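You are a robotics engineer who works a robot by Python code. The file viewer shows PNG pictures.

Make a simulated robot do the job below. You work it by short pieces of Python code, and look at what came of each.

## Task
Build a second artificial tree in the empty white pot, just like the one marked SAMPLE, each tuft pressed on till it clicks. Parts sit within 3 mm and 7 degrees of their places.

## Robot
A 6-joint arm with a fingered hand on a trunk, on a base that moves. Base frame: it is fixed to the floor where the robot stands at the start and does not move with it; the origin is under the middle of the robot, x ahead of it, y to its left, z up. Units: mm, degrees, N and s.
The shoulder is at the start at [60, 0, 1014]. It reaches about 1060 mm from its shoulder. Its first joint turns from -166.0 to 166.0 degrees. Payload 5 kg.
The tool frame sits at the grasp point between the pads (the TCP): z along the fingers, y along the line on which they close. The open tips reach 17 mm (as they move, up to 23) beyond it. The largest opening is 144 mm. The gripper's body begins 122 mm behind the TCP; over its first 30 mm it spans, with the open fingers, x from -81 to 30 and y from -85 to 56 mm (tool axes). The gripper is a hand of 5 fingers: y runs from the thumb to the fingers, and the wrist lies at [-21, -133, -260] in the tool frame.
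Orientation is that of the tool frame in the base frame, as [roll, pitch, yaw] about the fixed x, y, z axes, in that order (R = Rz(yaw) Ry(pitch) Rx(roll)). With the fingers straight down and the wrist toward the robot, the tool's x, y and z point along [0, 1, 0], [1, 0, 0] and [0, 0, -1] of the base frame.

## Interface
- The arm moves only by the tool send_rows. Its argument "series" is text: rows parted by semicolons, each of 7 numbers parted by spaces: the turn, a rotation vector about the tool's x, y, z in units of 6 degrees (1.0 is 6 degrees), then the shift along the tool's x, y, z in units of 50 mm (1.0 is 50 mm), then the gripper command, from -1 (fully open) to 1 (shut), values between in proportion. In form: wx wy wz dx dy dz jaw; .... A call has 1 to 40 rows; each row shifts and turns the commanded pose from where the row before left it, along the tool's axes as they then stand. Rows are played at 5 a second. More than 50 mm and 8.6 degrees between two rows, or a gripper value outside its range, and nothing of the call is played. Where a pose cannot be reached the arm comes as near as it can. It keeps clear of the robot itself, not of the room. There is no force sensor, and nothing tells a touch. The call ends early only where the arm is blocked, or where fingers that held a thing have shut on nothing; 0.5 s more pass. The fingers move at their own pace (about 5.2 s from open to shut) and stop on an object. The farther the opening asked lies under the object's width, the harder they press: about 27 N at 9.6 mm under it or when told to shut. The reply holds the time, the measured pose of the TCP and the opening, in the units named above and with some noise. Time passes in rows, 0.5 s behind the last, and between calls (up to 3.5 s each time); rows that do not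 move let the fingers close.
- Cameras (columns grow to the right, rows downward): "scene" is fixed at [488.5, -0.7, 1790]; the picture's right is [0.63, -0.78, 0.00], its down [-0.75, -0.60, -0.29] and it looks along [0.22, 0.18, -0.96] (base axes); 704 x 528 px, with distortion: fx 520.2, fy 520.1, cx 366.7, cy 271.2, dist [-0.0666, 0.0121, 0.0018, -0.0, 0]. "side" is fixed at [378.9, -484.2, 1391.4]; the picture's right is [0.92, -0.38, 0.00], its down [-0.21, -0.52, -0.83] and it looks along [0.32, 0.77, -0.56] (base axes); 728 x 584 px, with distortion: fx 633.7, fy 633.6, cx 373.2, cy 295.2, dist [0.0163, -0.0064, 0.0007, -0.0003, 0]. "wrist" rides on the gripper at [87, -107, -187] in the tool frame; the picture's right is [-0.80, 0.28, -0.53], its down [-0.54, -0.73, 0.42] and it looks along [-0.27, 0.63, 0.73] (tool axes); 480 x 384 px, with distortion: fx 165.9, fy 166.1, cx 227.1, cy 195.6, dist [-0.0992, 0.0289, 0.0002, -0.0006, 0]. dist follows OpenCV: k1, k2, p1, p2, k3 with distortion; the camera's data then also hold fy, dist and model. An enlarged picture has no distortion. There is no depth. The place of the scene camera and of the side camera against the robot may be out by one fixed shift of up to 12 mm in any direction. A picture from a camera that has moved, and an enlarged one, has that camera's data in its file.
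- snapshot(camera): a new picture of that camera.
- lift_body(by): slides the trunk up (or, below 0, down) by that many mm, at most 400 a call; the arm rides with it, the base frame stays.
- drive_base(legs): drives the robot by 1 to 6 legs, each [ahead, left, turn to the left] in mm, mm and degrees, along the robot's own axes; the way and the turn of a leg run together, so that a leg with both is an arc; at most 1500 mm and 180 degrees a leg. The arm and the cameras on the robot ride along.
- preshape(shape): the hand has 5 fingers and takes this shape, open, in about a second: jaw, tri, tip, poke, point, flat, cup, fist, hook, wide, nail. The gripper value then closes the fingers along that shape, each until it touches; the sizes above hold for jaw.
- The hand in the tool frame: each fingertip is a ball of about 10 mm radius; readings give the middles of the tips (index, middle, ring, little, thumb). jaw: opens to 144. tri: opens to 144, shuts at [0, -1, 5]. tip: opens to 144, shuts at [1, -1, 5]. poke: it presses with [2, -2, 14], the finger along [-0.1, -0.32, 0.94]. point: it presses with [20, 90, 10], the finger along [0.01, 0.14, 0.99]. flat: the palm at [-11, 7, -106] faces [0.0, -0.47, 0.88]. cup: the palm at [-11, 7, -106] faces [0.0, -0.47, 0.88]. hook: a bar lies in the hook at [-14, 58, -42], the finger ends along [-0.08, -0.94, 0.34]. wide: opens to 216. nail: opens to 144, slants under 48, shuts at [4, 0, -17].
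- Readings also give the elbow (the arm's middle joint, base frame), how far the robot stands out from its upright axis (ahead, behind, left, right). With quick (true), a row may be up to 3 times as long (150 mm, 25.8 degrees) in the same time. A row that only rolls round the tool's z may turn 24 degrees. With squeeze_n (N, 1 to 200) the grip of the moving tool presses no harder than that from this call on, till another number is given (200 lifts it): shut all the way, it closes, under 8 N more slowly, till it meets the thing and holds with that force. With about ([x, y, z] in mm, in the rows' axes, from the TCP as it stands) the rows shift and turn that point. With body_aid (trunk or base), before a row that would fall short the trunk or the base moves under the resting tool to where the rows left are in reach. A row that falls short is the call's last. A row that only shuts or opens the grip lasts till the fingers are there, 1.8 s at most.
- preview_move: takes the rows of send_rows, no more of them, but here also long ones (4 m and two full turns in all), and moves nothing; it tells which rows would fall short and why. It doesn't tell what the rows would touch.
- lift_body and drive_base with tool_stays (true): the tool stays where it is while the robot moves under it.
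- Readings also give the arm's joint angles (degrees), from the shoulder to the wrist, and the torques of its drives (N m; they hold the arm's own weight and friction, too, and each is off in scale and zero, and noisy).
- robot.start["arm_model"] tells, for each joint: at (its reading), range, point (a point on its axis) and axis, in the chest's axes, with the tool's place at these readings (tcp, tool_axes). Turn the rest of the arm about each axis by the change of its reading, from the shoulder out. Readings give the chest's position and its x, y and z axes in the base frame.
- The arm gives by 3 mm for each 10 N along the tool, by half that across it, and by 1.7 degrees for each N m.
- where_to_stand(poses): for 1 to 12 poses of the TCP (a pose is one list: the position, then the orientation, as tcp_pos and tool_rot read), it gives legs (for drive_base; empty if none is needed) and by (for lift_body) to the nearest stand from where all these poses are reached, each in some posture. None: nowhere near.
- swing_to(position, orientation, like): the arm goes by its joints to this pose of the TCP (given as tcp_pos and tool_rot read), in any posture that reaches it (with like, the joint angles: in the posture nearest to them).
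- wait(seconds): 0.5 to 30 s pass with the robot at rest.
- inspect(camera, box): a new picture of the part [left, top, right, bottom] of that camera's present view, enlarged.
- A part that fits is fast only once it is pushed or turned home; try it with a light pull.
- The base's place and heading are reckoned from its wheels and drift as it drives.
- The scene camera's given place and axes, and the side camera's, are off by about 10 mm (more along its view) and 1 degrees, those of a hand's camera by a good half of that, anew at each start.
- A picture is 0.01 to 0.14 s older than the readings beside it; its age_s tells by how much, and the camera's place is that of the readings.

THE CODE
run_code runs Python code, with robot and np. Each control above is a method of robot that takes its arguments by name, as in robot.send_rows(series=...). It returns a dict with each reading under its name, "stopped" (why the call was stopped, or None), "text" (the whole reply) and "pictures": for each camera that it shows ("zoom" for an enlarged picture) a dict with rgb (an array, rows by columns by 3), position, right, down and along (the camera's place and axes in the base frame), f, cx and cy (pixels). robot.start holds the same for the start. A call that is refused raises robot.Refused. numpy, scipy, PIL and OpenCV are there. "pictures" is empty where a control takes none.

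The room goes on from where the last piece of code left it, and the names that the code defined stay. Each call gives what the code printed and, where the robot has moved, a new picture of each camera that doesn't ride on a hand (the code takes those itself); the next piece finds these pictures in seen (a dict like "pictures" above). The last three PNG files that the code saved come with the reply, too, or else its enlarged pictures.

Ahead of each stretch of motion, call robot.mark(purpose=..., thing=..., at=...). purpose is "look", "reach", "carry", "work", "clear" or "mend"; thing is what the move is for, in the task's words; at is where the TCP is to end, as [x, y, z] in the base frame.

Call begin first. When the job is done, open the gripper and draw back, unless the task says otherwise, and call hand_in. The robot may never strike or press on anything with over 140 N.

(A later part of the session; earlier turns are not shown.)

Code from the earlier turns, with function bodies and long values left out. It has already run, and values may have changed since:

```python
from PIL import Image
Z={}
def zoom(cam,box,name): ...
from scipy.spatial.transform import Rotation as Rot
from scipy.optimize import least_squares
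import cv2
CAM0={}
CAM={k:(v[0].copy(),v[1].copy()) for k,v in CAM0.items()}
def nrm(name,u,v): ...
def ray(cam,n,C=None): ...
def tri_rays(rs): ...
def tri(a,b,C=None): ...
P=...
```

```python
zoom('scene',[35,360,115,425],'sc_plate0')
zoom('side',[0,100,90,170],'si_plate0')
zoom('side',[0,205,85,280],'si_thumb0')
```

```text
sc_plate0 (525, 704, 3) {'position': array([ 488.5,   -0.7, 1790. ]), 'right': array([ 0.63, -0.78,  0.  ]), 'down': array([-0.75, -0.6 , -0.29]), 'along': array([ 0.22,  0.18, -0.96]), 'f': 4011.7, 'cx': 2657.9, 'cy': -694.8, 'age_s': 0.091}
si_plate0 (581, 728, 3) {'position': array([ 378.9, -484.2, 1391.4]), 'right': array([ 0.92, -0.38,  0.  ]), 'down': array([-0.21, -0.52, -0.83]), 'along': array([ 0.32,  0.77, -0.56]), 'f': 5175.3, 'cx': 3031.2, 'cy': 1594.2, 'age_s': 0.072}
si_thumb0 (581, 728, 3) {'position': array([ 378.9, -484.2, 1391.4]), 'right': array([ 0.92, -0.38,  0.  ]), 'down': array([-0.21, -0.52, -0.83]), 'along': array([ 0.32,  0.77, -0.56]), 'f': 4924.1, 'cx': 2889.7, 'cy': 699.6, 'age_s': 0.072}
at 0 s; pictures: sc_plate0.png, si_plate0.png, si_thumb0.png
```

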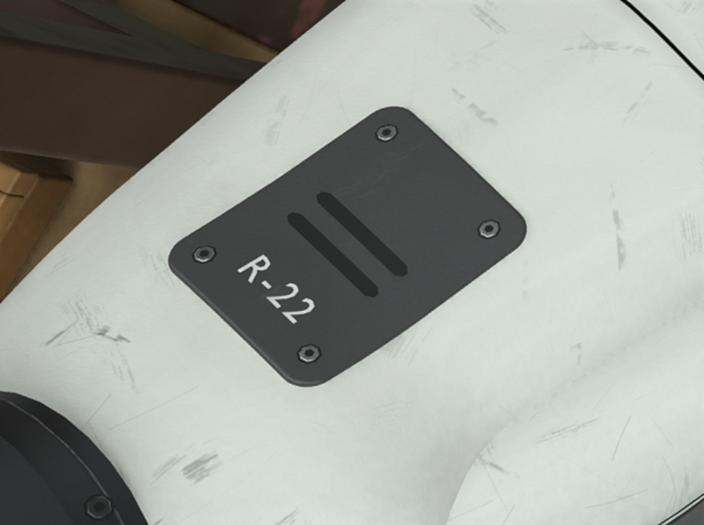

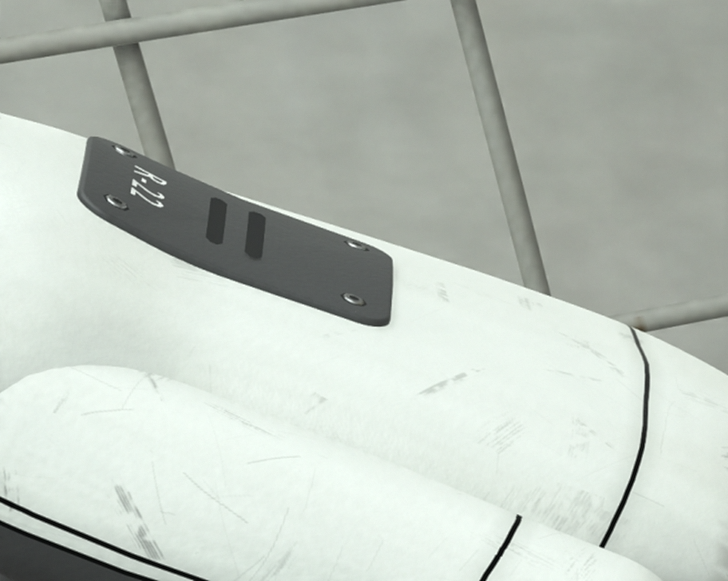

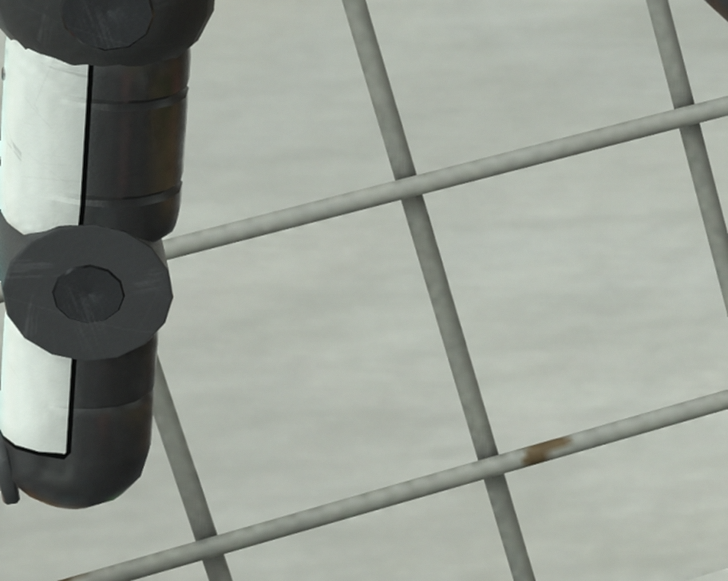

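```python
def pose_of(r):
    return Rot.from_euler('xyz',r['tool_rot'],degrees=True).as_matrix(),np.array(r['tcp_pos'],float)
P.update({
'brdNL':(('sc_corner',264.5,269.5),('si_corner',228,287)),
'lab1':(('sc_spot',141,230),('si_spot',85.5,164.5)),
'lab2':(('sc_spot',505.5,361.5),('si_spot',434,370)),
'lab3':(('sc_spot',480.5,402),('si_spot',409,456)),
'lab4':(('sc_spot',124.5,270),('si_spot',67,245)),
})
WOBS=[] # (name,cam,n,poseid)
for k,(a,b) in P.items():
    WOBS+= [(k,'scene',nrm(*a),None),(k,'side',nrm(*b),None)]
POSES={0:pose_of(robot.start)}
TOBS=[] # tool-fixed pts (name,cam,n,poseid)
for nm,a,b in [('s1',(204,254),(123.5,150.5)),('s2',(386.5,132.5),(357,244)),('s3',(489,229),(353,298.5)),('s4',(309,353.5),(116.5,201.5))]:
    TOBS+=[(nm,'scene',nrm('sc_plate0',*a),0),(nm,'side',nrm('si_plate0',*b),0)]
KOBS=[(np.array([0.3,-83.7,2.8]),'side',nrm('si_thumb0',80,445),0,1.5),
      (np.array([-38.6,83.1,0.6]),'side',nrm('si_hand2',443,460),0,1.5),
      (np.array([-60.3,79.7,-25.5]),'side',nrm('si_hand2',418,393),0,2),
      (np.array([-60.3,79.7,-25.5]),'scene',nrm('sc_hand',528,340),0,2)]
LEVEL=[['brdFL','brdFR','brdNR','brdNL'],['potFL','potFR'],['lab1','lab2'],['lab3','lab4'],['b1far','b2far'],['b1near','b2near'],['holeFL','holeFR','holeNR','holeNL'],['holdFR','holdNR','holdNL']]
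VERT=[('lab1','lab4'),('lab2','lab3')]
# wrist camera in the tool frame
p=robot.start['pictures']['wrist'];R0,t0=POSES[0]
Rw=np.array([p['right'],p['down'],p['along']]).T;U,S,Vt=np.linalg.svd(Rw);Rw=U@Vt
CAM0['wrist']=(R0.T@Rw,R0.T@(p['position']-t0));print(CAM0['wrist'])
CAM['wrist']=CAM0['wrist']
WP={};TP={}
def camw(cam,pid,C,PS):
    if cam!='wrist': return C[cam]
    R,t=PS[pid];return R@C['wrist'][0],t+R@C['wrist'][1]
def bundle(verbose=True):
    global CAM,POSF
    wn=sorted({o[0] for o in WOBS});tn=sorted({o[0] for o in TOBS});pn=sorted(POSES,key=str)
    def init(name,obs,tool):
        rs=[]
        for o in obs:
            if o[0]!=name: continue
            R,t=camw(o[1],o[3],CAM,POSES);d=R@np.r_[o[2],1];d/=np.linalg.norm(d)
            if tool: Rp,tp=POSES[o[3]];t=Rp.T@(t-tp);d=Rp.T@d
            rs.append((t,d))
        return tri_rays(rs)[0]
    x0=np.r_[np.zeros(18),np.concatenate([init(n,WOBS,0) for n in wn]),np.concatenate([init(n,TOBS,1) for n in tn]),np.zeros(6*len(pn))]
    def unpack(x):
        C={}
        for i,k in enumerate(('scene','side','wrist')):
            C[k]=(Rot.from_rotvec(np.radians(x[6*i:6*i+3])).as_matrix()@CAM0[k][0],CAM0[k][1]+x[6*i+3:6*i+6])
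        j=18;W={n:x[j+3*i:j+3*i+3] for i,n in enumerate(wn)};j+=3*len(wn)
        T={n:x[j+3*i:j+3*i+3] for i,n in enumerate(tn)};j+=3*len(tn)
        PS={n:(Rot.from_rotvec(np.radians(x[j+6*i:j+6*i+3])).as_matrix()@POSES[n][0],POSES[n][1]+x[j+6*i+3:j+6*i+6]) for i,n in enumerate(pn)}
        return C,W,T,PS,x[j:]
    def pr(Rt,X,n):
        q=Rt[0].T@(X-Rt[1]);return (q[:2]/q[2]-n)*q[2]
    def res(x,detail=False):
        C,W,T,PS,dp=unpack(x);r=[];D=[]
        for i in range(2): r+=list(x[6*i:6*i+3]/0.8)+list(x[6*i+3:6*i+6]/10)
        r+=list(x[12:15]/0.5)+list(x[15:18]/5)
        for nm,cam,n,pid in WOBS: e=pr(camw(cam,pid,C,PS),W[nm],n);r+=list(e/(0.3 if cam!='wrist' else 0.5));D.append((nm,cam,pid,e))
        for nm,cam,n,pid in TOBS: e=pr(camw(cam,pid,C,PS),PS[pid][0]@T[nm]+PS[pid][1],n);r+=list(e/0.25);D.append((nm,cam,pid,e))
        for X,cam,n,pid,s in KOBS: e=pr(camw(cam,pid,C,PS),PS[pid][0]@X+PS[pid][1],n);r+=list(e/s);D.append(('K',cam,pid,e))
        for L in LEVEL:
            z=np.array([W[n][2] for n in L]);r+=list((z-z.mean())/0.15)
        for a,b in VERT: r+=list((W[a][:2]-W[b][:2])/0.2)
        dp=dp.reshape(-1,6);r+=list((dp[:,:3]/0.1).ravel())+list((dp[:,3:]/0.4).ravel())
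        return D if detail else np.array(r)
    s=least_squares(res,x0,method='lm')
    C,W,T,PS,dp=unpack(s.x);CAM=C;WP.update(W);TP.update(T);POSF=PS
    cov=np.linalg.inv(s.jac.T@s.jac);sd=np.sqrt(np.diag(cov))
    if verbose:
        print('cost',s.cost,'n',len(s.fun)-len(x0));print(s.x[:18].reshape(3,6));print(sd[:18].reshape(3,6))
        for d in res(s.x,True):
            if np.linalg.norm(d[3])>0.7: print(' big',d)
        for n in('holeFL','tipTop'): i=wn.index(n);print(n,W[n],sd[18+3*i:21+3*i])
    return s
s=bundle()
for k in P: print(k,WP[k])
print(TP)
```

```text
(array([[-0.8 , -0.54, -0.27],
       [ 0.28, -0.73,  0.63],
       [-0.53,  0.42,  0.73]]), array([  87.68, -106.3 , -184.25]))
cost 18.669078543405455 n 69
[[ 0.58  0.13 -0.15  2.34 10.   13.34]
 [ 0.31 -0.87  0.09  1.35  4.19  8.5 ]
 [-0.    0.   -0.   -0.    0.   -0.  ]]
[[0.17 0.15 0.41 3.03 3.54 5.47]
 [0.08 0.11 0.4  5.62 5.19 2.98]
 [0.5  0.5  0.5  5.   5.   5.  ]]
 big ('K', 'side', 0, array([-1.54, -0.48]))
 big ('K', 'side', 0, array([ 1.2 , -0.11]))
 big ('K', 'scene', 0, array([-0.14, -1.09]))
holeFL [700.75   9.21 799.69] [3.25 3.67 3.07]
tipTop [ 732.52  574.52 1009.15] [3.86 4.56 2.1 ]
tipTop [ 732.52  574.52 1009.15]
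tipBack [791.4  595.04 964.64]
tipFront [673.46 553.67 945.02]
sockR [744.42 540.2  919.05]
b1far [817.42 469.27 837.  ]
b1near [753.22 451.08 821.72]
b2far [846.98 383.92 837.  ]
b2near [782.42 365.72 821.69]
brdFL [797.18 654.14 766.45]
brdFR [937.82 247.39 766.42]
brdNR [636.04 142.74 766.43]
potFL [707.96  91.89 811.06]
potFR [784.09 -43.99 811.07]
holeFL [700.75   9.21 799.69]
holeFR [709.73  -6.82 799.73]
holeNR [698.94 -13.04 799.72]
holeNL [690.04   3.09 799.69]
holdFR [755.02 561.48 788.31]
holdNR [722.8  549.89 788.39]
holdNL [709.9  587.83 788.4 ]
h_l1 [ 352.29  274.19 1092.43]
h_l2 [ 360.14  275.32 1078.95]
h_l3 [ 373.8   277.33 1054.25]
h_l4 [ 378.34  278.27 1046.41]
h_r1 [ 369.19  300.64 1090.43]
h_r2 [ 380.69  300.85 1074.65]
h_m2 [ 390.74  328.9  1072.32]
brdNL [494.56 550.12 766.43]
lab1 [953.16 123.84 801.36]
lab2 [987.     8.61 801.41]
lab3 [986.94   8.31 769.17]
lab4 [953.16 123.84 769.24]
{'s1': array([  -5.36,  -27.05, -178.43]), 's2': array([  -5.42,   -1.19, -162.01]), 's3': array([ -29.73,   -1.32, -161.89]), 's4': array([ -29.71,  -26.8 , -178.62])}
at 0 s; pictures: none, as the robot has not moved
```

```python
def camof(name): return 'scene' if name.startswith('sc') else 'side'
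def onz(a,z):
    o,d=ray(camof(a[0]),nrm(*a));return o+d*(z-o[2])/d[2]
def proj(name,X):
    R,t=CAM[camof(name)];q=R.T@(np.array(X,float)-t);p=Z[name];return q[:2]/q[2]*p['f']+[p['cx'],p['cy']]
TU={'P1':((193,144),(329,143)),'G1':((318,184),(442,217)),'P2':((444,227),(561,298)),'P3':((136,267),(165,207)),'G2':((262,311),(276,287)),'G3':((390,354),(394,374)),'G4':((520,399),(521,468))}
for k,(a,b) in TU.items(): print(k,*tri(('sc_tufts',*a),('si_tufts',*b)))
SA={'top':((369,157),(491,79)),'back':((378,100),(532,117)),'front':((296,325),(397,220)),'Lpink':((148,230),(291,159)),'Lgreen':((189,144),(361,151)),'Rpink':((534,196),(658,183)),'Rgreen':((477,320),(577,248))}
SW={}
for k,(a,b) in SA.items(): X,e=tri(('sc_sample',*a),('si_sample',*b));SW[k]=X;print(k,X,e)
c=[onz(('si_spot',*p),811.07) for p in [(45,109),(498,375),(698,227)]]
print(c); sc=(c[0]+c[2])/2;u=c[1]-c[0];print(np.linalg.norm(u),np.linalg.norm(c[2]-c[1]));u/=np.linalg.norm(u);print('sample ang',np.degrees(np.arctan2(u[1],u[0])))
v=np.cross([0,0,1],u)
for k,X in SW.items(): print(k,np.array([(X-sc)@u,(X-sc)@v,X[2]-799.7]))
ang=lambda d:np.degrees(np.arctan2(d[1],d[0]))
print('board',ang(WP['brdFR']-WP['brdFL']),ang(WP['brdNR']-WP['brdNL']),np.linalg.norm(WP['brdFR']-WP['brdFL']),np.linalg.norm(WP['brdFR']-WP['brdNR']),'pot',ang(WP['potFR']-WP['potFL']),np.linalg.norm(WP['potFR']-WP['potFL']),'hold',ang(WP['holdNR']-WP['holdNL']))
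hc=(WP['holdFR']+WP['holdNL'])/2
ub=WP['brdFR']-WP['brdFL'];ub/=np.linalg.norm(ub);vb=np.cross([0,0,1],ub)
def B(X): return np.array([(X-hc)@ub,(X-hc)@vb,X[2]-766.43])
for k in ['tipTop','tipBack','tipFront','sockR','b1far','b1near','b2far','b2near','holdFR','holdNR','holdNL']: print(k,B(WP[k]))
zoom('side',[312,228,352,264],'si_foot')
zoom('scene',[220,155,258,187],'sc_foot')
zoom('scene',[200,130,252,165],'sc_socks')
```

```text
P1 [630.33 521.71 790.2 ] 0.8018016617221444
G1 [652.56 459.68 790.32] 0.580226875470709
P2 [673.7  396.99 790.48] 0.4687916006358801
P3 [566.24 499.18 791.08] 0.1914017543507399
G2 [587.77 436.47 791.31] 0.6155273689731849
G3 [609.55 374.63 790.66] 0.3443324873407206
G4 [630.91 311.92 790.65] 0.21422771991794345
top [1020.87   81.72 1020.87] 0.47786413490614754
back [1081.19  100.13  977.36] 1.1358792309814976
front [961.15  63.81 956.9 ] 0.5569435352695409
Lpink [965.09 155.34 944.99] 0.2842309211589105
Lgreen [1030.57  170.23  929.03] 1.8807302760373297
Rpink [1076.8     8.85  985.18] 0.6495422181355852
Rgreen [1012.36   -5.92  968.91] 0.41107589622006746
[array([949.32, 141.66, 811.07]), array([992.44,  -7.49, 811.07]), array([1094.27,   22.08,  811.07])]
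155.26439190434846 106.03860417342784
sample ang -73.87532371978712
top [ -0.11  -0.92 221.17]
back [ -1.05  62.13 177.66]
front [  0.51 -63.27 157.2 ]
Lpink [-86.32 -34.06 145.29]
Lgreen [-82.44  32.97 129.33]
Rpink [ 85.42  32.56 185.48]
Rgreen [ 81.72 -33.45 169.21]
board -70.92646055338896 -70.84794795134212 430.37808707456065 319.4088849712244 pot -60.73974950965726 155.75380595507872 hold -71.21805582427822
tipTop [  0.13   0.02 242.72]
tipBack [ -0.02  62.37 198.21]
tipFront [  0.54 -62.62 178.59]
sockR [ 36.46   0.05 152.62]
b1far [127.35  45.86  70.57]
b1near [123.57 -20.76  55.29]
b2far [217.68  45.91  70.57]
b2near [213.78 -21.05  55.26]
holdFR [19.82 17.02 21.88]
holdNR [ 20.24 -17.22  21.96]
holdNL [-19.82 -17.02  21.97]
si_foot (581, 728, 3) {'position': array([ 378.9, -484.2, 1391.4]), 'right': array([ 0.92, -0.38,  0.  ]), 'down': array([-0.21, -0.52, -0.83]), 'along': array([ 0.32,  0.77, -0.56]), 'f': 9923.9, 'cx': 1008.9, 'cy': 1061.2, 'age_s': 0.072}
sc_foot (525, 704, 3) {'position': array([ 488.5,   -0.7, 1790. ]), 'right': array([ 0.63, -0.78,  0.  ]), 'down': array([-0.75, -0.6 , -0.29]), 'along': array([ 0.22,  0.18, -0.96]), 'f': 7524.3, 'cx': 2213.0, 'cy': 1724.1, 'age_s': 0.091}
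sc_socks (525, 704, 3) {'position': array([ 488.5,   -0.7, 1790. ]), 'right': array([ 0.63, -0.78,  0.  ]), 'down': array([-0.75, -0.6 , -0.29]), 'along': array([ 0.22,  0.18, -0.96]), 'f': 6863.0, 'cx': 2227.5, 'cy': 1912.5, 'age_s': 0.091}
at 0 s; pictures: si_foot.png, sc_foot.png, sc_socks.png
```

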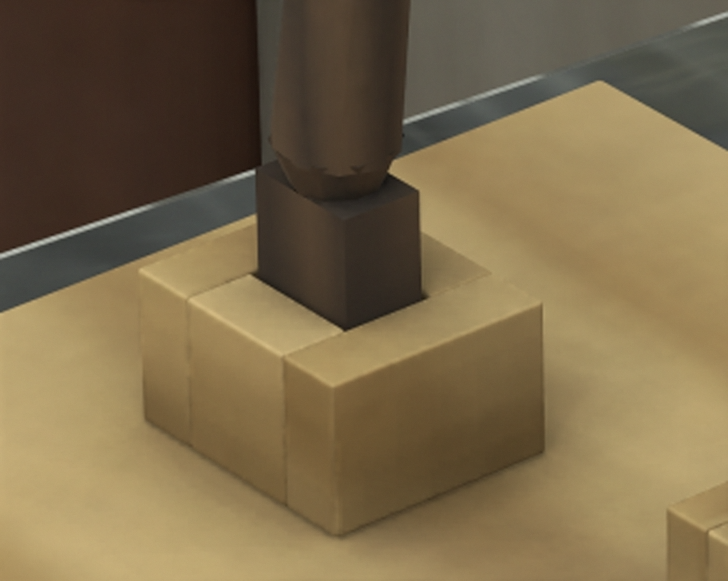

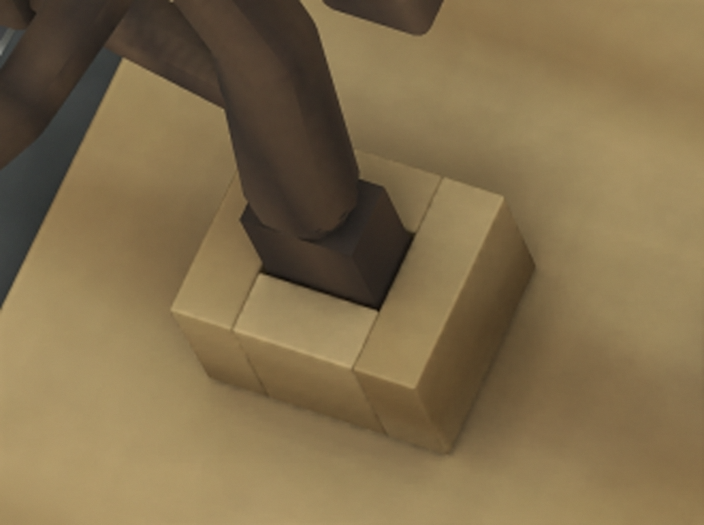

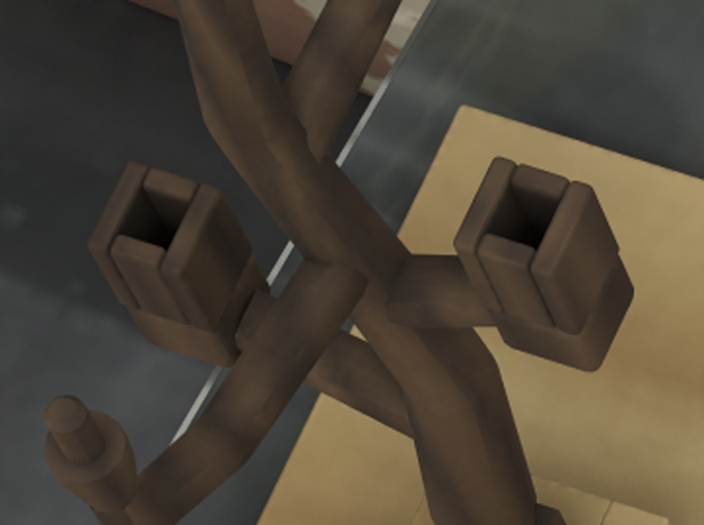

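```python
for nm,a,b in [('footNL',(240,221),(256,170)),('footNR',(348,254),(345,217)),('footFR',(384,187),(419,190))]:
    X,e=tri(('sc_foot',*a),('si_foot',*b));print(nm,B(X),e)
for p in [(261,273),(380,311),(415,233)]: print('holder hole',B(onz(('sc_foot',*p),788.4)))
for p in [(511,184),(560,200),(536,249),(487,233)]: print('sockR',B(onz(('sc_socks',*p),919.05)))
for p in [(141,188),(190,203),(166,250),(117,234)]: print('sockL',B(onz(('sc_socks',*p),919.05-40)))
def onplane(a,X0,n):
    o,d=ray(camof(a[0]),nrm(*a));return o+d*((X0-o)@n)/(d@n)
for p in [(331,365),(341,210),(328,130),(314,30)]: print('trunk',B(onplane(('si_tr_bot',*p),hc,vb)))
for p in [(307,350),(317,205),(315,135),(314,90),(312.5,54)]: print('trunk',B(onplane(('si_tr_top',*p),hc,vb)))
for p in [(330,385),(432,335),(494,270),(494,235),(494,195),(315,472),(210,478),(140,455)]: print('arm',B(onplane(('si_tr_top',*p),hc,ub)))
for p in [(405,528),(405,490)]: print('sock',B(onplane(('si_tr_top',*p),hc-9*vb,vb)))
zoom('side',[378,255,438,303],'si_b2')
zoom('scene',[298,166,346,210],'sc_b2')
zoom('side',[300,308,350,350],'si_g4')
```

```text
footNL [-8.56 -6.49 37.27] 0.3196688443975946
footNR [ 9.07 -6.27 37.72] 0.6045526637752436
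footFR [ 9.56  5.48 37.69] 0.18158026840445907
holder hole [-9.23 -7.34 21.97]
holder hole [10.23 -7.26 21.97]
holder hole [10.    6.43 21.97]
sockR [ 32.79   3.88 152.62]
sockR [ 40.64   3.8  152.62]
sockR [ 40.56  -4.78 152.62]
sockR [ 32.73  -4.71 152.62]
sockL [-39.64   3.48 112.62]
sockL [-31.46   3.58 112.62]
sockL [-31.56  -5.04 112.62]
sockL [-39.79  -4.98 112.62]
trunk [-0.35 -0.   38.15]
trunk [ 6.3   0.   90.22]
trunk [  1.35  -0.   113.08]
trunk [ -3.72  -0.   141.51]
trunk [ -6.13  -0.   157.27]
trunk [  0.22  -0.   201.02]
trunk [  0.21   0.   220.57]
trunk [  0.33  -0.   232.98]
trunk [  0.13   0.   242.72]
arm [ -0.     2.91 148.16]
arm [ -0.    39.35 152.99]
arm [ -0.    62.09 166.32]
arm [ -0.    62.16 176.67]
arm [ -0.    62.23 188.38]
arm [  0.    -3.18 123.86]
arm [ -0.   -39.13 132.72]
arm [ -0.   -61.81 146.15]
sock [ 46.8   -9.   125.57]
sock [ 47.09  -9.   136.88]
si_b2 (581, 728, 3) {'position': array([ 378.9, -484.2, 1391.4]), 'right': array([ 0.92, -0.38,  0.  ]), 'down': array([-0.21, -0.52, -0.83]), 'along': array([ 0.32,  0.77, -0.56]), 'f': 7666.3, 'cx': -57.4, 'cy': 486.3, 'age_s': 0.072}
sc_b2 (525, 704, 3) {'position': array([ 488.5,   -0.7, 1790. ]), 'right': array([ 0.63, -0.78,  0.  ]), 'down': array([-0.75, -0.6 , -0.29]), 'along': array([ 0.22,  0.18, -0.96]), 'f': 6145.4, 'cx': 881.9, 'cy': 1249.2, 'age_s': 0.091}
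si_g4 (581, 728, 3) {'position': array([ 378.9, -484.2, 1391.4]), 'right': array([ 0.92, -0.38,  0.  ]), 'down': array([-0.21, -0.52, -0.83]), 'along': array([ 0.32,  0.77, -0.56]), 'f': 8767.8, 'cx': 1030.2, 'cy': -177.2, 'age_s': 0.072}
at 0 s; pictures: si_b2.png, sc_b2.png, si_g4.png
```

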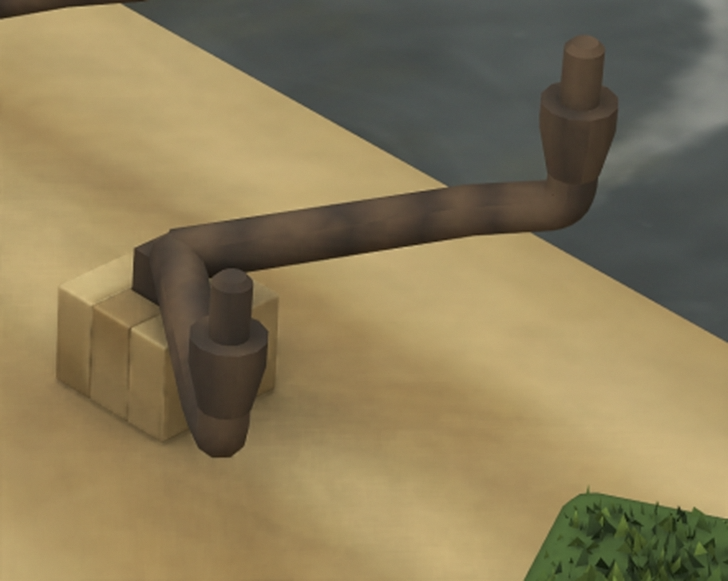

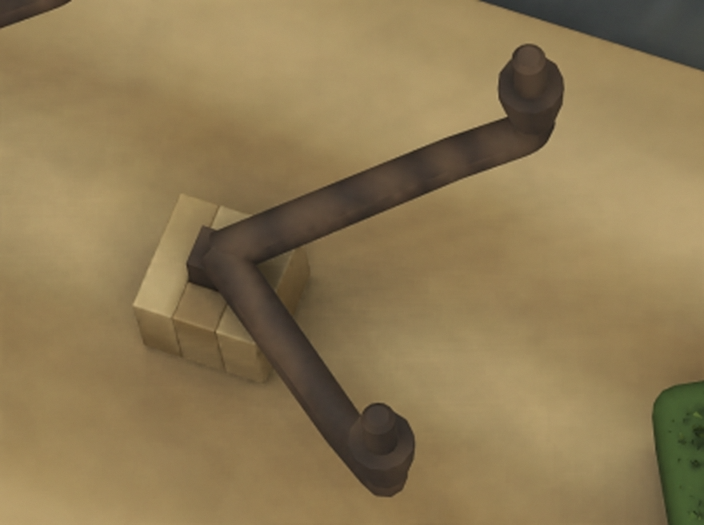

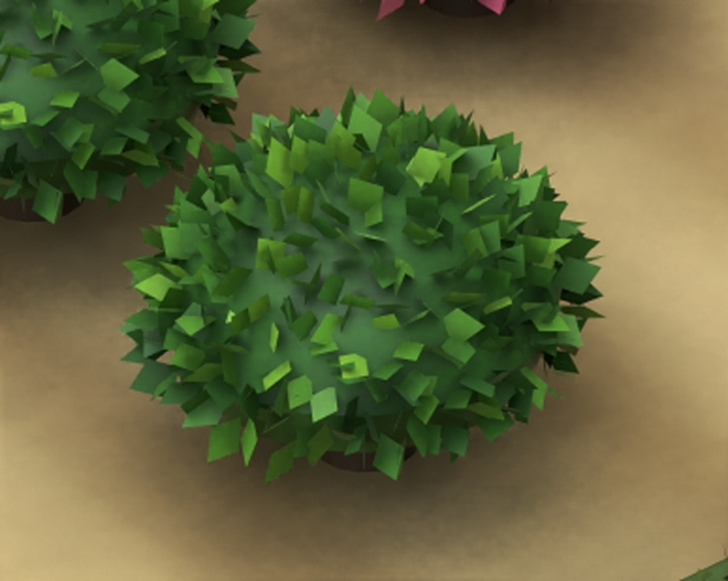

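```python
for nm,a,b in [('hNL',(133,304),(57,287)),('hn1',(172,317),(92,306)),('hn2',(216,332),(130,328)),('fNL',(186,262),(134,249))]:
    X,e=tri(('sc_b2',*a),('si_b2',*b));print(nm,B(X),e)
print(B(onz(('sc_b2',181,194),766.43+16)),B(onz(('sc_b2',219,205),766.43+16)),B(onz(('sc_b2',202,226),766.43+24)))
# moss
for nm,a,b in [('m1a',(269,286),(221,244)),('m1b',(353,318),(306,308)),('m1c',(297,453),(132,397)),('m1d',(209,416),(47,327)),('m2a',(293,77),(394,95)),('m2b',(381,65),(511,118)),('m2c',(404,193),(460,234)),('m2d',(314,206),(335,204))]:
    X,e=tri(('sc_moss',*a),('si_moss',*b));print(nm,X,e)
def raw(cam,u,v):
    p=robot.start['pictures'][cam];K=np.array([[p['f'],0,p['cx']],[0,p['fy'],p['cy']],[0,0,1]])
    return cv2.undistortPoints(np.array([[[u,v]]],float),K,p['dist']).ravel()
def rawz(cam,u,v,z):
    o,d=ray(cam,raw(cam,u,v));return o+d*(z-o[2])/d[2]
for p in [(152,270),(555,447),(634,190),(278,58)]: print('table',rawz('scene',*p,758))
for p in [(289,338),(442,406),(110,320),(40,310),(560,460),(60,490)]: print('floor',rawz('scene',*p,10))
print('plant',tri_rays([ray('scene',raw('scene',388,128)),ray('side',raw('side',503,252))]))
AM=robot.start['arm_model'];JI=[0,1,3,4,5,6]
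AX=[np.array(AM['axis'][i])/np.linalg.norm(AM['axis'][i]) for i in JI];PT=[np.array(AM['point'][i]) for i in JI];Q0=np.array([AM['at'][i] for i in JI]);QR=np.array([AM['range'][i] for i in JI])
def fk(q,pts=False):
    R=np.eye(3);t=np.zeros(3);L=[];A=[]
    for a,p,d in zip(AX,PT,np.radians(q-Q0)):
        L.append(R@p+t);A.append(R@a)
        Ri=Rot.from_rotvec(a*d).as_matrix();t=R@(p-Ri@p)+t;R=R@Ri
    out=(R@np.array(AM['tool_axes']).T,R@np.array(AM['tcp'])+t)
    return out+(L,A) if pts else out
print(np.linalg.norm(PT[2]-PT[1]),np.linalg.norm(PT[4]-PT[2]))
for e in (2,10,20,30,45,60,90,147):
    q=Q0.copy();q[2]=e;L=fk(q,1)[2];print(e,np.linalg.norm(L[4]-L[1]))
zoom('scene',[315,255,375,320],'sc_m1')
zoom('side',[328,328,408,392],'si_m1')
zoom('scene',[335,188,395,248],'sc_m2')
```

```text
hNL [153.93   0.84  16.83] 0.25318982568567383
hn1 [161.76   0.73  17.16] 0.007193902605550048
hn2 [170.53   0.46  17.51] 0.02951443938904149
fNL [162.2    8.81  24.31] 0.08582093330707657
[153.96  24.79  16.  ] [161.35  25.01  16.  ] [162.26  16.64  24.  ]
m1a [706.77 264.6  789.92] 0.1969322625196434
m1b [722.43 210.29 790.62] 1.2073509413495498
m1c [634.5  183.12 791.97] 0.37831587719990356
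m1d [619.43 240.65 788.37] 0.3288681686495395
m2a [827.85 343.24 789.06] 1.0952848233817098
m2b [868.79 303.12 791.12] 0.0033025784549734847
m2c [808.94 237.76 786.  ] 1.3039007412582397
m2d [766.67 276.91 786.83] 0.15598204470711613
table [451.21 576.35 758.  ]
table [ 682.3  -289.04  758.  ]
table [1254.48 -135.17  758.  ]
table [1025.42  725.22  758.  ]
floor [549.22 423.06  10.  ]
floor [ 694.72 -129.46   10.  ]
floor [194.82 969.09  10.  ]
floor [  54.88 1202.95   10.  ]
floor [ 795.16 -538.25   10.  ]
floor [-312.55  687.07   10.  ]
plant (array([996.39, 365.96, 829.75]), np.float64(1.158826474205381))
355.94725732894756 412.1137706993058
2 765.2878208577015
10 767.9702018721042
20 766.0901127570472
30 758.4111774985536
45 736.1620932869564
60 701.39735091755
90 596.963814079561
147 297.0555003122464
sc_m1 (525, 704, 3) {'position': array([ 488.5,   -0.7, 1790. ]), 'right': array([ 0.63, -0.78,  0.  ]), 'down': array([-0.75, -0.6 , -0.29]), 'along': array([ 0.22,  0.18, -0.96]), 'f': 4197.2, 'cx': 527.2, 'cy': 130.5, 'age_s': 0.091}
si_m1 (581, 728, 3) {'position': array([ 378.9, -484.2, 1391.4]), 'right': array([ 0.92, -0.38,  0.  ]), 'down': array([-0.21, -0.52, -0.83]), 'along': array([ 0.32,  0.77, -0.56]), 'f': 5759.4, 'cx': 411.0, 'cy': -298.1, 'age_s': 0.072}
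sc_m2 (525, 704, 3) {'position': array([ 488.5,   -0.7, 1790. ]), 'right': array([ 0.63, -0.78,  0.  ]), 'down': array([-0.75, -0.6 , -0.29]), 'along': array([ 0.22,  0.18, -0.96]), 'f': 4530.1, 'cx': 366.5, 'cy': 726.6, 'age_s': 0.091}
at 0 s; pictures: sc_m1.png, si_m1.png, sc_m2.png
```

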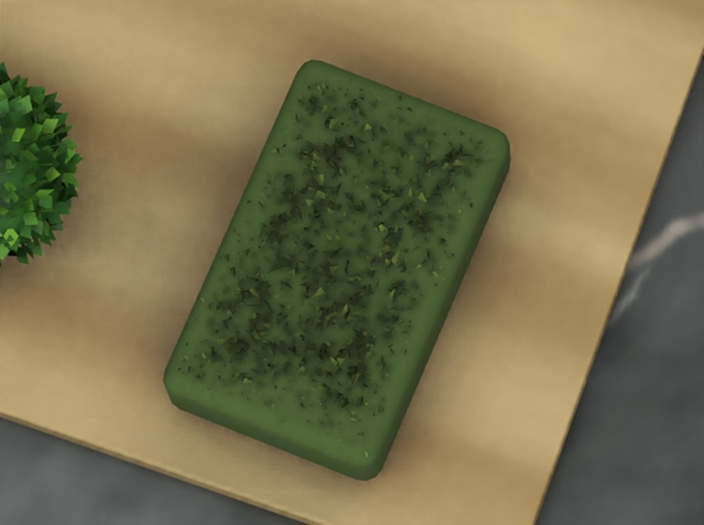

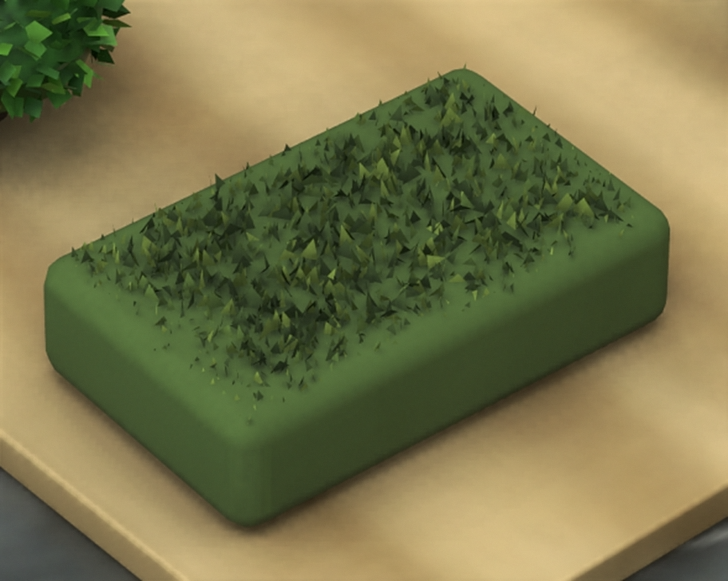

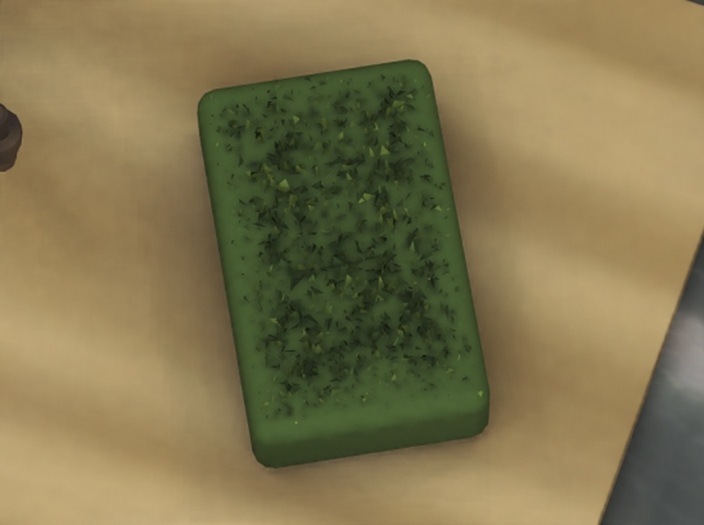

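```python
from scipy.spatial import ConvexHull
from scipy import ndimage as ndi
def greenmask(rgb):
    a=rgb.astype(float);return (a[...,1]>a[...,0]*1.06)&(a[...,1]>a[...,2]*1.25)
def pinkmask(rgb):
    a=rgb.astype(float);return (a[...,0]>a[...,1]*1.35)&(a[...,2]>a[...,1]*1.03)
def contour(mask,seed):
    m=ndi.binary_fill_holes(ndi.binary_opening(mask,iterations=1));L,n=ndi.label(m);m=L==L[int(seed[1]),int(seed[0])]
    c=max(cv2.findContours(m.astype(np.uint8),cv2.RETR_EXTERNAL,cv2.CHAIN_APPROX_NONE)[0],key=len)[:,0,:].astype(float);return c,m
def projn(name,X):
    p=Z[name];R,t=camw(p.get('cam',camof(name)),p.get('pid'),CAM,PALL);q=(np.atleast_2d(X)-t)@R;return q[:,:2]/q[:,2:]*p['f']+[p['cx'],p['cy']]
PALL=dict(POSES)
i=np.arange(200)+.5;ph=np.arccos(1-2*i/200);th=np.pi*(1+5**.5)*i;SPH=np.c_[np.cos(th)*np.sin(ph),np.sin(th)*np.sin(ph),np.cos(ph)]
def rbox(c,a,L,W,H,r):
    K=np.array([[sx*(L/2-r),sy*(W/2-r),H/2+sz*(H/2-r)] for sx in(-1,1) for sy in(-1,1) for sz in(-1,1)])
    X=(K[:,None]+r*SPH[None]).reshape(-1,3);return X@Rot.from_euler('z',a,degrees=True).as_matrix().T+c
def hulld(uv,pts):
    E=ConvexHull(uv).equations;return (pts@E[:,:2].T+E[:,2]).max(1)
zoom('side',[400,288,468,346],'si_m2')
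CT={n:contour(greenmask(Z[n]['rgb']),(350,280))[0][::6] for n in('sc_m1','si_m1','sc_m2','si_m2')}
def f(x):
    r=[]
    for j,m in enumerate(('m1','m2')):
        X=rbox([x[3*j],x[3*j+1],766.43],x[3*j+2],*x[6:10])
        for c in('sc_','si_'): r+=list(hulld(projn(c+m,X),CT[c+m]))
    return np.array(r)
s=least_squares(f,[671,225,16,818,290,47,92,58,24,5],loss='soft_l1');print(s.x,np.std(s.fun));MOSS=s.x.copy()
# sample pads by hand-picked outline points
ptsR={'si_spot':[(350,209),(400,175),(450,139),(560,133),(620,163),(650,180),(671,205),(321,250)],'sc_spot':[(385,270),(395,235),(405,203)]}
ptsL={'si_spot':[(100,70),(150,37),(82,100),(270,198),(320,166)],'sc_spot':[(125,165),(150,100),(170,50),(305,215),(322,170)]}
for nm,pts,u0 in(('R',ptsR,43),('L',ptsL,-43)):
    def g(x):
        c=sc+u*x[0]+v*x[1];X=rbox([c[0],c[1],799.7],ang(v),*MOSS[6:10])
        return np.concatenate([hulld(projn(n,X),np.array(p,float)) for n,p in pts.items()]+[[x[1]*.3]])
    s=least_squares(g,[u0,0]);print(nm,s.x,s.fun)
pc=(WP['holeFL']+WP['holeFR']+WP['holeNL']+WP['holeNR'])/4;up=WP['potFR']-WP['potFL'];up/=np.linalg.norm(up);vp=np.cross([0,0,1],up)
def Pq(X): return np.array([(X-pc)@up,(X-pc)@vp,X[2]-pc[2]])
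for p in [(72,203),(492,443),(658,238),(255,31),(89,201),(487,433),(641,240),(258,41)]: print(Pq(onz(('si_pot',*p),811.07)))
```

```text
si_m2 (581, 728, 3) {'position': array([ 378.9, -484.2, 1391.4]), 'right': array([ 0.92, -0.38,  0.  ]), 'down': array([-0.21, -0.52, -0.83]), 'along': array([ 0.32,  0.77, -0.56]), 'f': 6350.8, 'cx': -245.4, 'cy': 71.8, 'age_s': 0.072}
[670.62 225.83  16.28 817.56 289.66  47.83  94.13  57.91  25.09   6.2 ] 0.9586095488971372
R [43.45  0.45] [-1.19 -0.31  2.24 -0.01  1.33  0.24 -0.08  1.83 -3.08 -0.52  1.01  0.13]
L [-42.98  -0.19] [ 2.19  5.67  0.01  3.7   3.72 -0.81 -0.47 -0.92 -1.3  -1.06 -0.06]
[-77.75 -53.15  11.36]
[ 76.37 -51.53  11.36]
[77.88 52.94 11.36]
[-77.78  52.91  11.36]
[-73.99 -48.98  11.36]
[ 73.43 -49.28  11.36]
[74.01 48.72 11.36]
[-74.05  49.26  11.36]
at 0 s; pictures: si_m2.png
```

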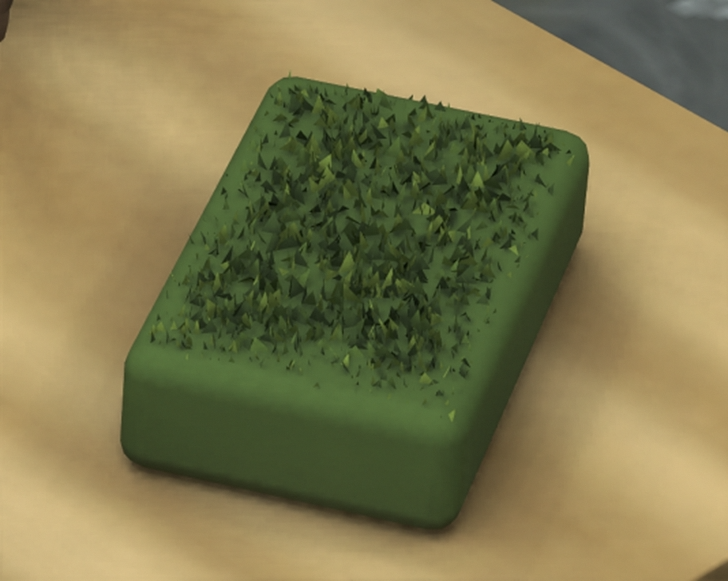

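```python
from scipy.spatial.transform import Slerp
def Rpsi(psi):
    a=np.radians(psi);y=np.array([np.cos(a),np.sin(a),0]);z=np.array([0,0,-1.]);return np.c_[np.cross(y,z),y,z]
def ik(R,p,chest,q0):
    def f(q):
        Rq,t=fk(q);return np.r_[t+chest-p,300*Rot.from_matrix(Rq@R.T).as_rotvec()]
    s=least_squares(f,np.clip(q0,QR[:,0]+1,QR[:,1]-1),bounds=(QR[:,0],QR[:,1]));return s.x,np.linalg.norm(s.fun)
def Bw(u_,v_,z_): return np.r_[(hc+ub*u_+vb*v_)[:2],766.43+z_]
def Pw(u_,v_,z_): return pc+up*u_+vp*v_+[0,0,z_]
plan=[('m1',[670.6,225.8,790],16),('m1p',Pw(43,0,26),29),('m2',[817.6,289.7,790],48),('m2p',Pw(-43,0,26),29),('tr',Bw(0,0,215),50),('trup',Bw(0,0,320),50),('trp',Pw(0,0,250),60),('trp2',Pw(0,0,180),60),
('b2',Bw(188,28,35),53),('b2mid',Pw(-150,0,200),-30),('b2p',Pw(-58,-15,95),-117),('b2mid',Pw(-150,0,200),-30),('b1',Bw(98,28,35),53),('b1p',Pw(58,15,135),63),('P3',[566,499,795],20),('top',Pw(0,0,250),0),('fr',Pw(0,-62,160),0)]
for base in([0,0],[80,80],[100,120]):
    q=Q0.copy();print(base)
    for n,p,psi in plan:
        q,e=ik(Rpsi(psi),np.array(p,float),np.r_[base,1013],q);print(' ',n,q.round(0),round(e,1))
```

```text
[0, 0]
  m1 [-19.  27. 107. -16.  10.  13.] 0.0
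  m1p [ 12.  31.  96.  37.  38. -86.] 0.0
  m2 [-15.  56.  58.  20.  45. -65.] 0.0
  m2p [  5.  23. 107.  42.  30. -83.] 0.0
  tr [-37.  67.  12. -12.  74. -34.] 17.3
  trup [-37.  60.  12. -14.  78. -35.] 43.3
  trp [  12.   26.   69.   10.   89. -105.] 0.0
  trp2 [  12.   28.   77.   16.   80. -108.] 0.0
  b2 [-22.  69.  32.   9.  56. -57.] 0.0
  b2mid [-22.   6. 104. -53.  61.  54.] 0.0
  b2p [-15.  41.  68. -67. 119.  95.] 0.0
  b2mid [-22.   6. 104. -53.  61.  54.] 0.0
  b1 [-29.  76.  19.   2.  60. -47.] 0.0
  b1p [  15.   40.   65.   14.   84. -114.] 0.0
  P3 [-48.  35.  93. -51.  28.  57.] 0.0
  top [  2.  10.  92. -10.  48. -16.] 0.0
  fr [  7.   5. 111.   0.  32. -21.] 0.0
[80, 80]
  m1 [ -12.   15.  126. -133.   -3.  131.] 0.0
  m1p [  23.   24.  107. -117.  -43.  100.] 0.0
  m2 [  -9.   40.   86. -125.  -37.  116.] 0.0
  m2p [  16.   15.  119. -114.  -35.   97.] 0.0
  tr [ -36.   35.   66. -154.  -50.  172.] 3.1
  trup [ -34.   32.   59. -148.  -61.  172.] 27.3
  trp [  22.   17.   83. -115.  -93.  118.] 0.0
  trp2 [  22.   19.   90. -117.  -83.  109.] 0.0
  b2 [ -19.   45.   75. -132.  -39.  128.] 0.0
  b2mid [-15. -10. 121. -50.  55.  50.] 0.0
  b2p [ -9.  26.  93. -62. 104. 102.] 0.0
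  b2mid [-15. -10. 121. -50.  55.  50.] 0.0
  b1 [-27.  46.  74.  23.  35. -59.] 0.0
  b1p [  24.   31.   79.   14.   86. -125.] 0.0
  P3 [-49.  21. 116. 124. -22. -90.] 0.0
  top [   2.   -6.  116.  164.  -34. -153.] 81.8
  fr [   8.   -8.  128.  164.  -22. -161.] 70.8
[100, 120]
  m1 [ -7.  12. 131. -98.  -6.  94.] 0.0
  m1p [  28.   23.  107. -116.  -46.   97.] 0.0
  m2 [  -6.   36.   92. -121.  -37.  109.] 0.0
  m2p [  22.   14.  120. -113.  -39.   93.] 0.0
  tr [ -34.   28.   77. -153.  -47.  168.] 0.0
  trup [ -33.   26.   67. -149.  -60.  172.] 14.4
  trp [  27.   17.   83. -113.  -96.  116.] 0.0
  trp2 [  27.   18.   90. -116.  -87.  106.] 0.0
  b2 [ -16.   40.   84. -128.  -38.  121.] 0.0
  b2mid [  14.  -20.  138. -148.  -24.  172.] 120.2
  b2p [ -5.  22.  98. -62. 100. 102.] 0.0
  b2mid [-10. -15. 125. -47.  52.  45.] 0.0
  b1 [-24.  40.  83.  30.  33. -67.] 0.0
  b1p [  28.   31.   79.   12.   89. -130.] 0.0
  P3 [-48.  16. 124. 116. -20. -84.] 0.0
  top [   6.   -8.  118.  164.  -32. -156.] 92.6
  fr [  12.   -9.  130.  164.  -21. -165.] 83.5
at 0 s; pictures: none, as the robot has not moved
```

```python
def rodr(a,d):
    K=np.array([[0,-a[2],a[1]],[a[2],0,-a[0]],[-a[1],a[0],0]]);return np.eye(3)+np.sin(d)*K+(1-np.cos(d))*K@K
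TA=np.array(AM['tool_axes']).T;TC=np.array(AM['tcp'])
def fk(q,pts=False):
    R=np.eye(3);t=np.zeros(3);L=[];A=[]
    for a,p,d in zip(AX,PT,np.radians(q-Q0)):
        L.append(R@p+t);A.append(R@a);Ri=rodr(a,d);t=R@(p-Ri@p)+t;R=R@Ri
    out=(R@TA,R@TC+t);return out+(L,A) if pts else out
def jac(q):
    R,t,L,A=fk(q,1);return np.array([np.r_[np.cross(a,t-l),a] for l,a in zip(L,A)]).T
def ik(R,p,chest,q0):
    q=q0.copy()
    for it in range(60):
        Rq,t=fk(q);e=np.r_[p-chest-t,300*cv2.Rodrigues(R@Rq.T)[0].ravel()]
        if np.linalg.norm(e)<0.3:break
        J=jac(q);J[3:]*=300;d=np.degrees(np.linalg.solve(J.T@J+25*np.eye(6),J.T@e));d*=min(1,15/np.abs(d).max())
        q=np.clip(q+d,QR[:,0],QR[:,1]);q[4]=max(q[4],3);q[2]=max(q[2],14)
    return q,np.linalg.norm(e)
plan=[('m1',[670.6,225.8,790],16),('m1mid',[690,100,850],22),('m1p',Pw(43,0,26),29),('m2',[817.6,289.7,790],48),('m2p',Pw(-43,0,26),29),('tr',Bw(0,0,215),45),('trup',Bw(0,0,290),45),('trp',Pw(0,0,250),55),('trp2',Pw(0,0,180),55),
('b2',Bw(188,28,35),53),('b2up',Bw(188,0,100),20),('b2mid',Pw(-150,0,200),-30),('b2p',Pw(-58,-15,95),-117),('b2mid',Pw(-150,0,200),-30),('b1',Bw(98,28,35),53),('b1p',Pw(58,15,135),63),('P3',[566,499,795],0),('G4',[631,312,795],0),('top',Pw(0,0,250),0),('fr',Pw(0,-62,160),0)]
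def ev(base,pr=False):
    q=Q0.copy();Q=[];E=0
    for n,p,psi in plan:
        q,e=ik(Rpsi(psi),np.array(p,float),np.array(base,float),q);Q.append(q);E=max(E,e)
        if pr: print(' ',n,q.round(0),round(e,1))
    Q=np.array(Q);return round(E,1),Q[:,2].min().round(),Q[:,2].max().round(),Q[:,4].min().round(),Q[:,4].max().round(),np.abs(Q[:,5]).max().round()
for b in([50,80],[70,100],[80,140],[100,120]):
    for z in(1013,930,880,830): print(b,z,ev(b+[z]))
ev([80,140,880],1)
```

```text
[50, 80] 1013 (np.float64(0.2), np.float64(47.0), np.float64(122.0), np.float64(5.0), np.float64(107.0), np.float64(123.0))
[50, 80] 930 (np.float64(61.6), np.float64(14.0), np.float64(119.0), np.float64(18.0), np.float64(119.0), np.float64(121.0))
[50, 80] 880 (np.float64(1072.4), np.float64(14.0), np.float64(116.0), np.float64(26.0), np.float64(164.0), np.float64(172.0))
[50, 80] 830 (np.float64(1096.7), np.float64(14.0), np.float64(112.0), np.float64(34.0), np.float64(164.0), np.float64(172.0))
[70, 100] 1013 (np.float64(0.3), np.float64(58.0), np.float64(127.0), np.float64(5.0), np.float64(104.0), np.float64(126.0))
[70, 100] 930 (np.float64(0.1), np.float64(39.0), np.float64(124.0), np.float64(17.0), np.float64(116.0), np.float64(124.0))
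[70, 100] 880 (np.float64(147.2), np.float64(14.0), np.float64(120.0), np.float64(25.0), np.float64(125.0), np.float64(124.0))
[70, 100] 830 (np.float64(1091.1), np.float64(14.0), np.float64(116.0), np.float64(34.0), np.float64(164.0), np.float64(172.0))
[80, 140] 1013 (np.float64(0.1), np.float64(67.0), np.float64(131.0), np.float64(8.0), np.float64(100.0), np.float64(130.0))
[80, 140] 930 (np.float64(0.2), np.float64(52.0), np.float64(128.0), np.float64(18.0), np.float64(112.0), np.float64(128.0))
[80, 140] 880 (np.float64(0.3), np.float64(38.0), np.float64(125.0), np.float64(26.0), np.float64(120.0), np.float64(128.0))
[80, 140] 830 (np.float64(144.7), np.float64(14.0), np.float64(121.0), np.float64(34.0), np.float64(130.0), np.float64(128.0))
[100, 120] 1013 (np.float64(0.3), np.float64(69.0), np.float64(133.0), np.float64(6.0), np.float64(100.0), np.float64(130.0))
[100, 120] 930 (np.float64(0.3), np.float64(54.0), np.float64(130.0), np.float64(17.0), np.float64(112.0), np.float64(128.0))
[100, 120] 880 (np.float64(0.3), np.float64(41.0), np.float64(126.0), np.float64(25.0), np.float64(121.0), np.float64(127.0))
[100, 120] 830 (np.float64(67.0), np.float64(14.0), np.float64(122.0), np.float64(34.0), np.float64(130.0), np.float64(127.0))
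  m1 [ -4.   0. 122.  12.  26. -33.] 0.0
  m1mid [ 14.   2. 110.  20.  47. -68.] 0.0
  m1p [ 29.  18.  94.  23.  62. -95.] 0.2
  m2 [ -4.  30.  82.  22.  53. -79.] 0.0
  m2p [ 23.   7. 108.  25.  55. -90.] 0.0
  tr [-32.  28.  58. -10.  68. -33.] 0.0
  trup [-32.  34.  38. -17.  86. -37.] 0.0
  trp [  28.   22.   57.   -2.  116. -116.] 0.1
  trp2 [  28.   19.   71.    4.  103. -116.] 0.1
  b2 [-14.  34.  73.  17.  54. -71.] 0.0
  b2up [-20.  21.  84. -11.  44. -12.] 0.1
  b2mid [ -6. -14. 106. -44.  70.  24.] 0.0
  b2p [ -3.  19.  83. -73. 120.  80.] 0.0
  b2mid [ -6. -14. 106. -44.  70.  24.] 0.0
  b1 [-22.  34.  74.  14.  50. -60.] 0.0
  b1p [  29.   34.   55.    0.  112. -128.] 0.0
  P3 [-49.   6. 115. -56.  49.  65.] 0.0
  G4 [-23.  -3. 125. -39.  32.  39.] 0.3
  top [ 21.   2.  83.  -6.  72. -44.] 0.2
  fr [ 27.  -5. 103.   5.  59. -52.] 0.0
at 0 s; pictures: none, as the robot has not moved
```

```python
robot.mark(purpose='reach',thing='moss pad',at=[671,226,790])
r=robot.drive_base(legs=[[100,130,0]]);print(r['stopped'])
r=robot.lift_body(by=-110);print(r['stopped'])
r=robot.preshape(shape='tri');print(r['text'])
LAST=r
```

```text
None
None
time: 4.5
tcp_pos: [409.9, 474.9, 877.2]
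tool_rot: [180.0, 0.0, 89.7]
opening: 142.1
shape: tri
fingertips: [[11.9, 81.6, 5.6], [-12.9, 81.2, 6.3], [-36.2, -9.6, -75.4], [-52.6, -13.3, -80.2], [0.3, -83.7, 2.8]]
joint angles: [-70.5, -14.9, 0.0, 127.2, -60.4, 71.6, 68.8]
joint torques: [-1.28, -11.17, 0.71, -13.84, -2.06, -0.79, 0.05]
elbow: [144.1, 83.4, 1257.0]
trunk travel left (down, up): [-313.0, 277.0]
robot x, y, heading: [99.4, 132.2, -0.2]
stands out: [415.0, 319.0, 449.0, 319.0]
chest position: [102.0, 135.1, 903.9]
chest axes: [[1.0, -0.0036, 0.0001], [0.0036, 1.0, -0.0011], [-0.0001, 0.0011, 1.0]]
at 5 s; pictures: scene, side
```

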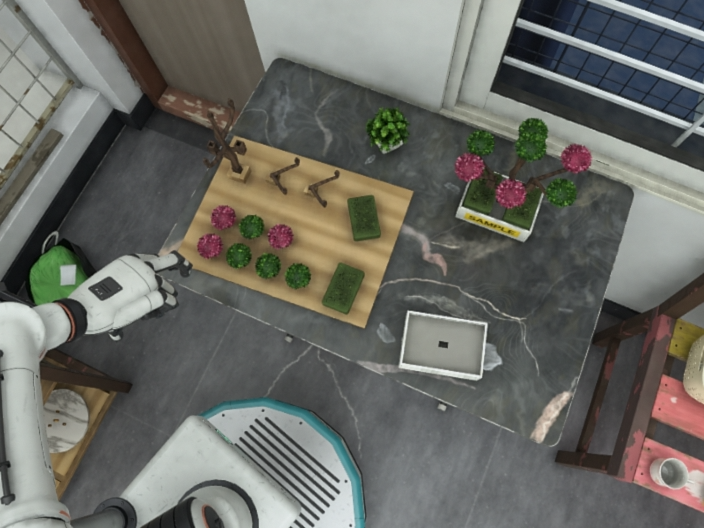

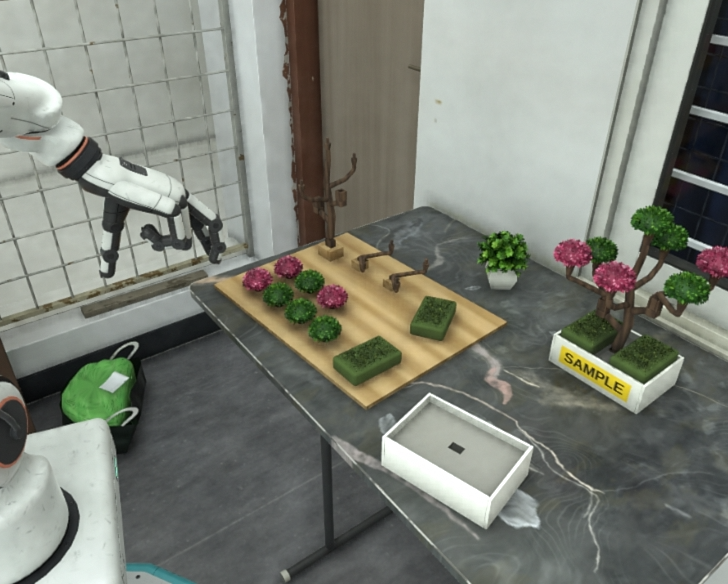

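```python
r=robot.snapshot(camera='wrist');print(r['text'],r.keys())
INTR={k:robot.start['pictures'][k] for k in('scene','side','wrist')}
def rawproj(cam,X,pid=None):
    p=INTR[cam];R,t=camw(cam,pid,CAM,PALL);q=(np.atleast_2d(X)-t)@R
    K=np.array([[p['f'],0,p['cx']],[0,p['fy'],p['cy']],[0,0,1]])
    return cv2.projectPoints(q,np.zeros(3),np.zeros(3),K,p['dist'])[0][:,0],q[:,2]
def look(cam,X,size,name,pid=None,save=True):
    uv,d=rawproj(cam,np.array(X,float),pid);uv=uv[0];H,W=INTR[cam]['rgb'].shape[:2];w=size/d[0]*INTR[cam]['f']/2;h=w*H/W
    c=np.clip(uv,[w,h],[W-w,H-h]);box=[int(round(x)) for x in(c[0]-w,c[1]-h,c[0]+w,c[1]+h)]
    r=robot.inspect(camera=cam,box=box);p=r['pictures']['zoom'];p['cam']=cam;p['pid']=pid;Z[name]=p
    if save: Image.fromarray(p['rgb']).save(name+'.png')
    return r
def camof(name): return Z[name].get('cam') or ('scene' if name.startswith('sc') else 'side')
PALL[1]=pose_of(LAST)
def T2W(X,pid): return PALL[pid][0]@np.array(X,float)+PALL[pid][1]
plate=np.mean([TP[k] for k in('s1','s2','s3','s4')],0)
r=look('scene',T2W(plate,1),110,'sc_pl1');print(r['text'])
look('side',T2W(plate,1),110,'si_pl1')
look('side',T2W([0,0,-55],1),220,'si_h1')
```

```text
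taken dict_keys(['stopped', 'text', 'taken', 'pictures'])
9.17 times; it has an f, cx and cy of its own
at 5 s; pictures: sc_pl1.png, si_pl1.png, si_h1.png
```

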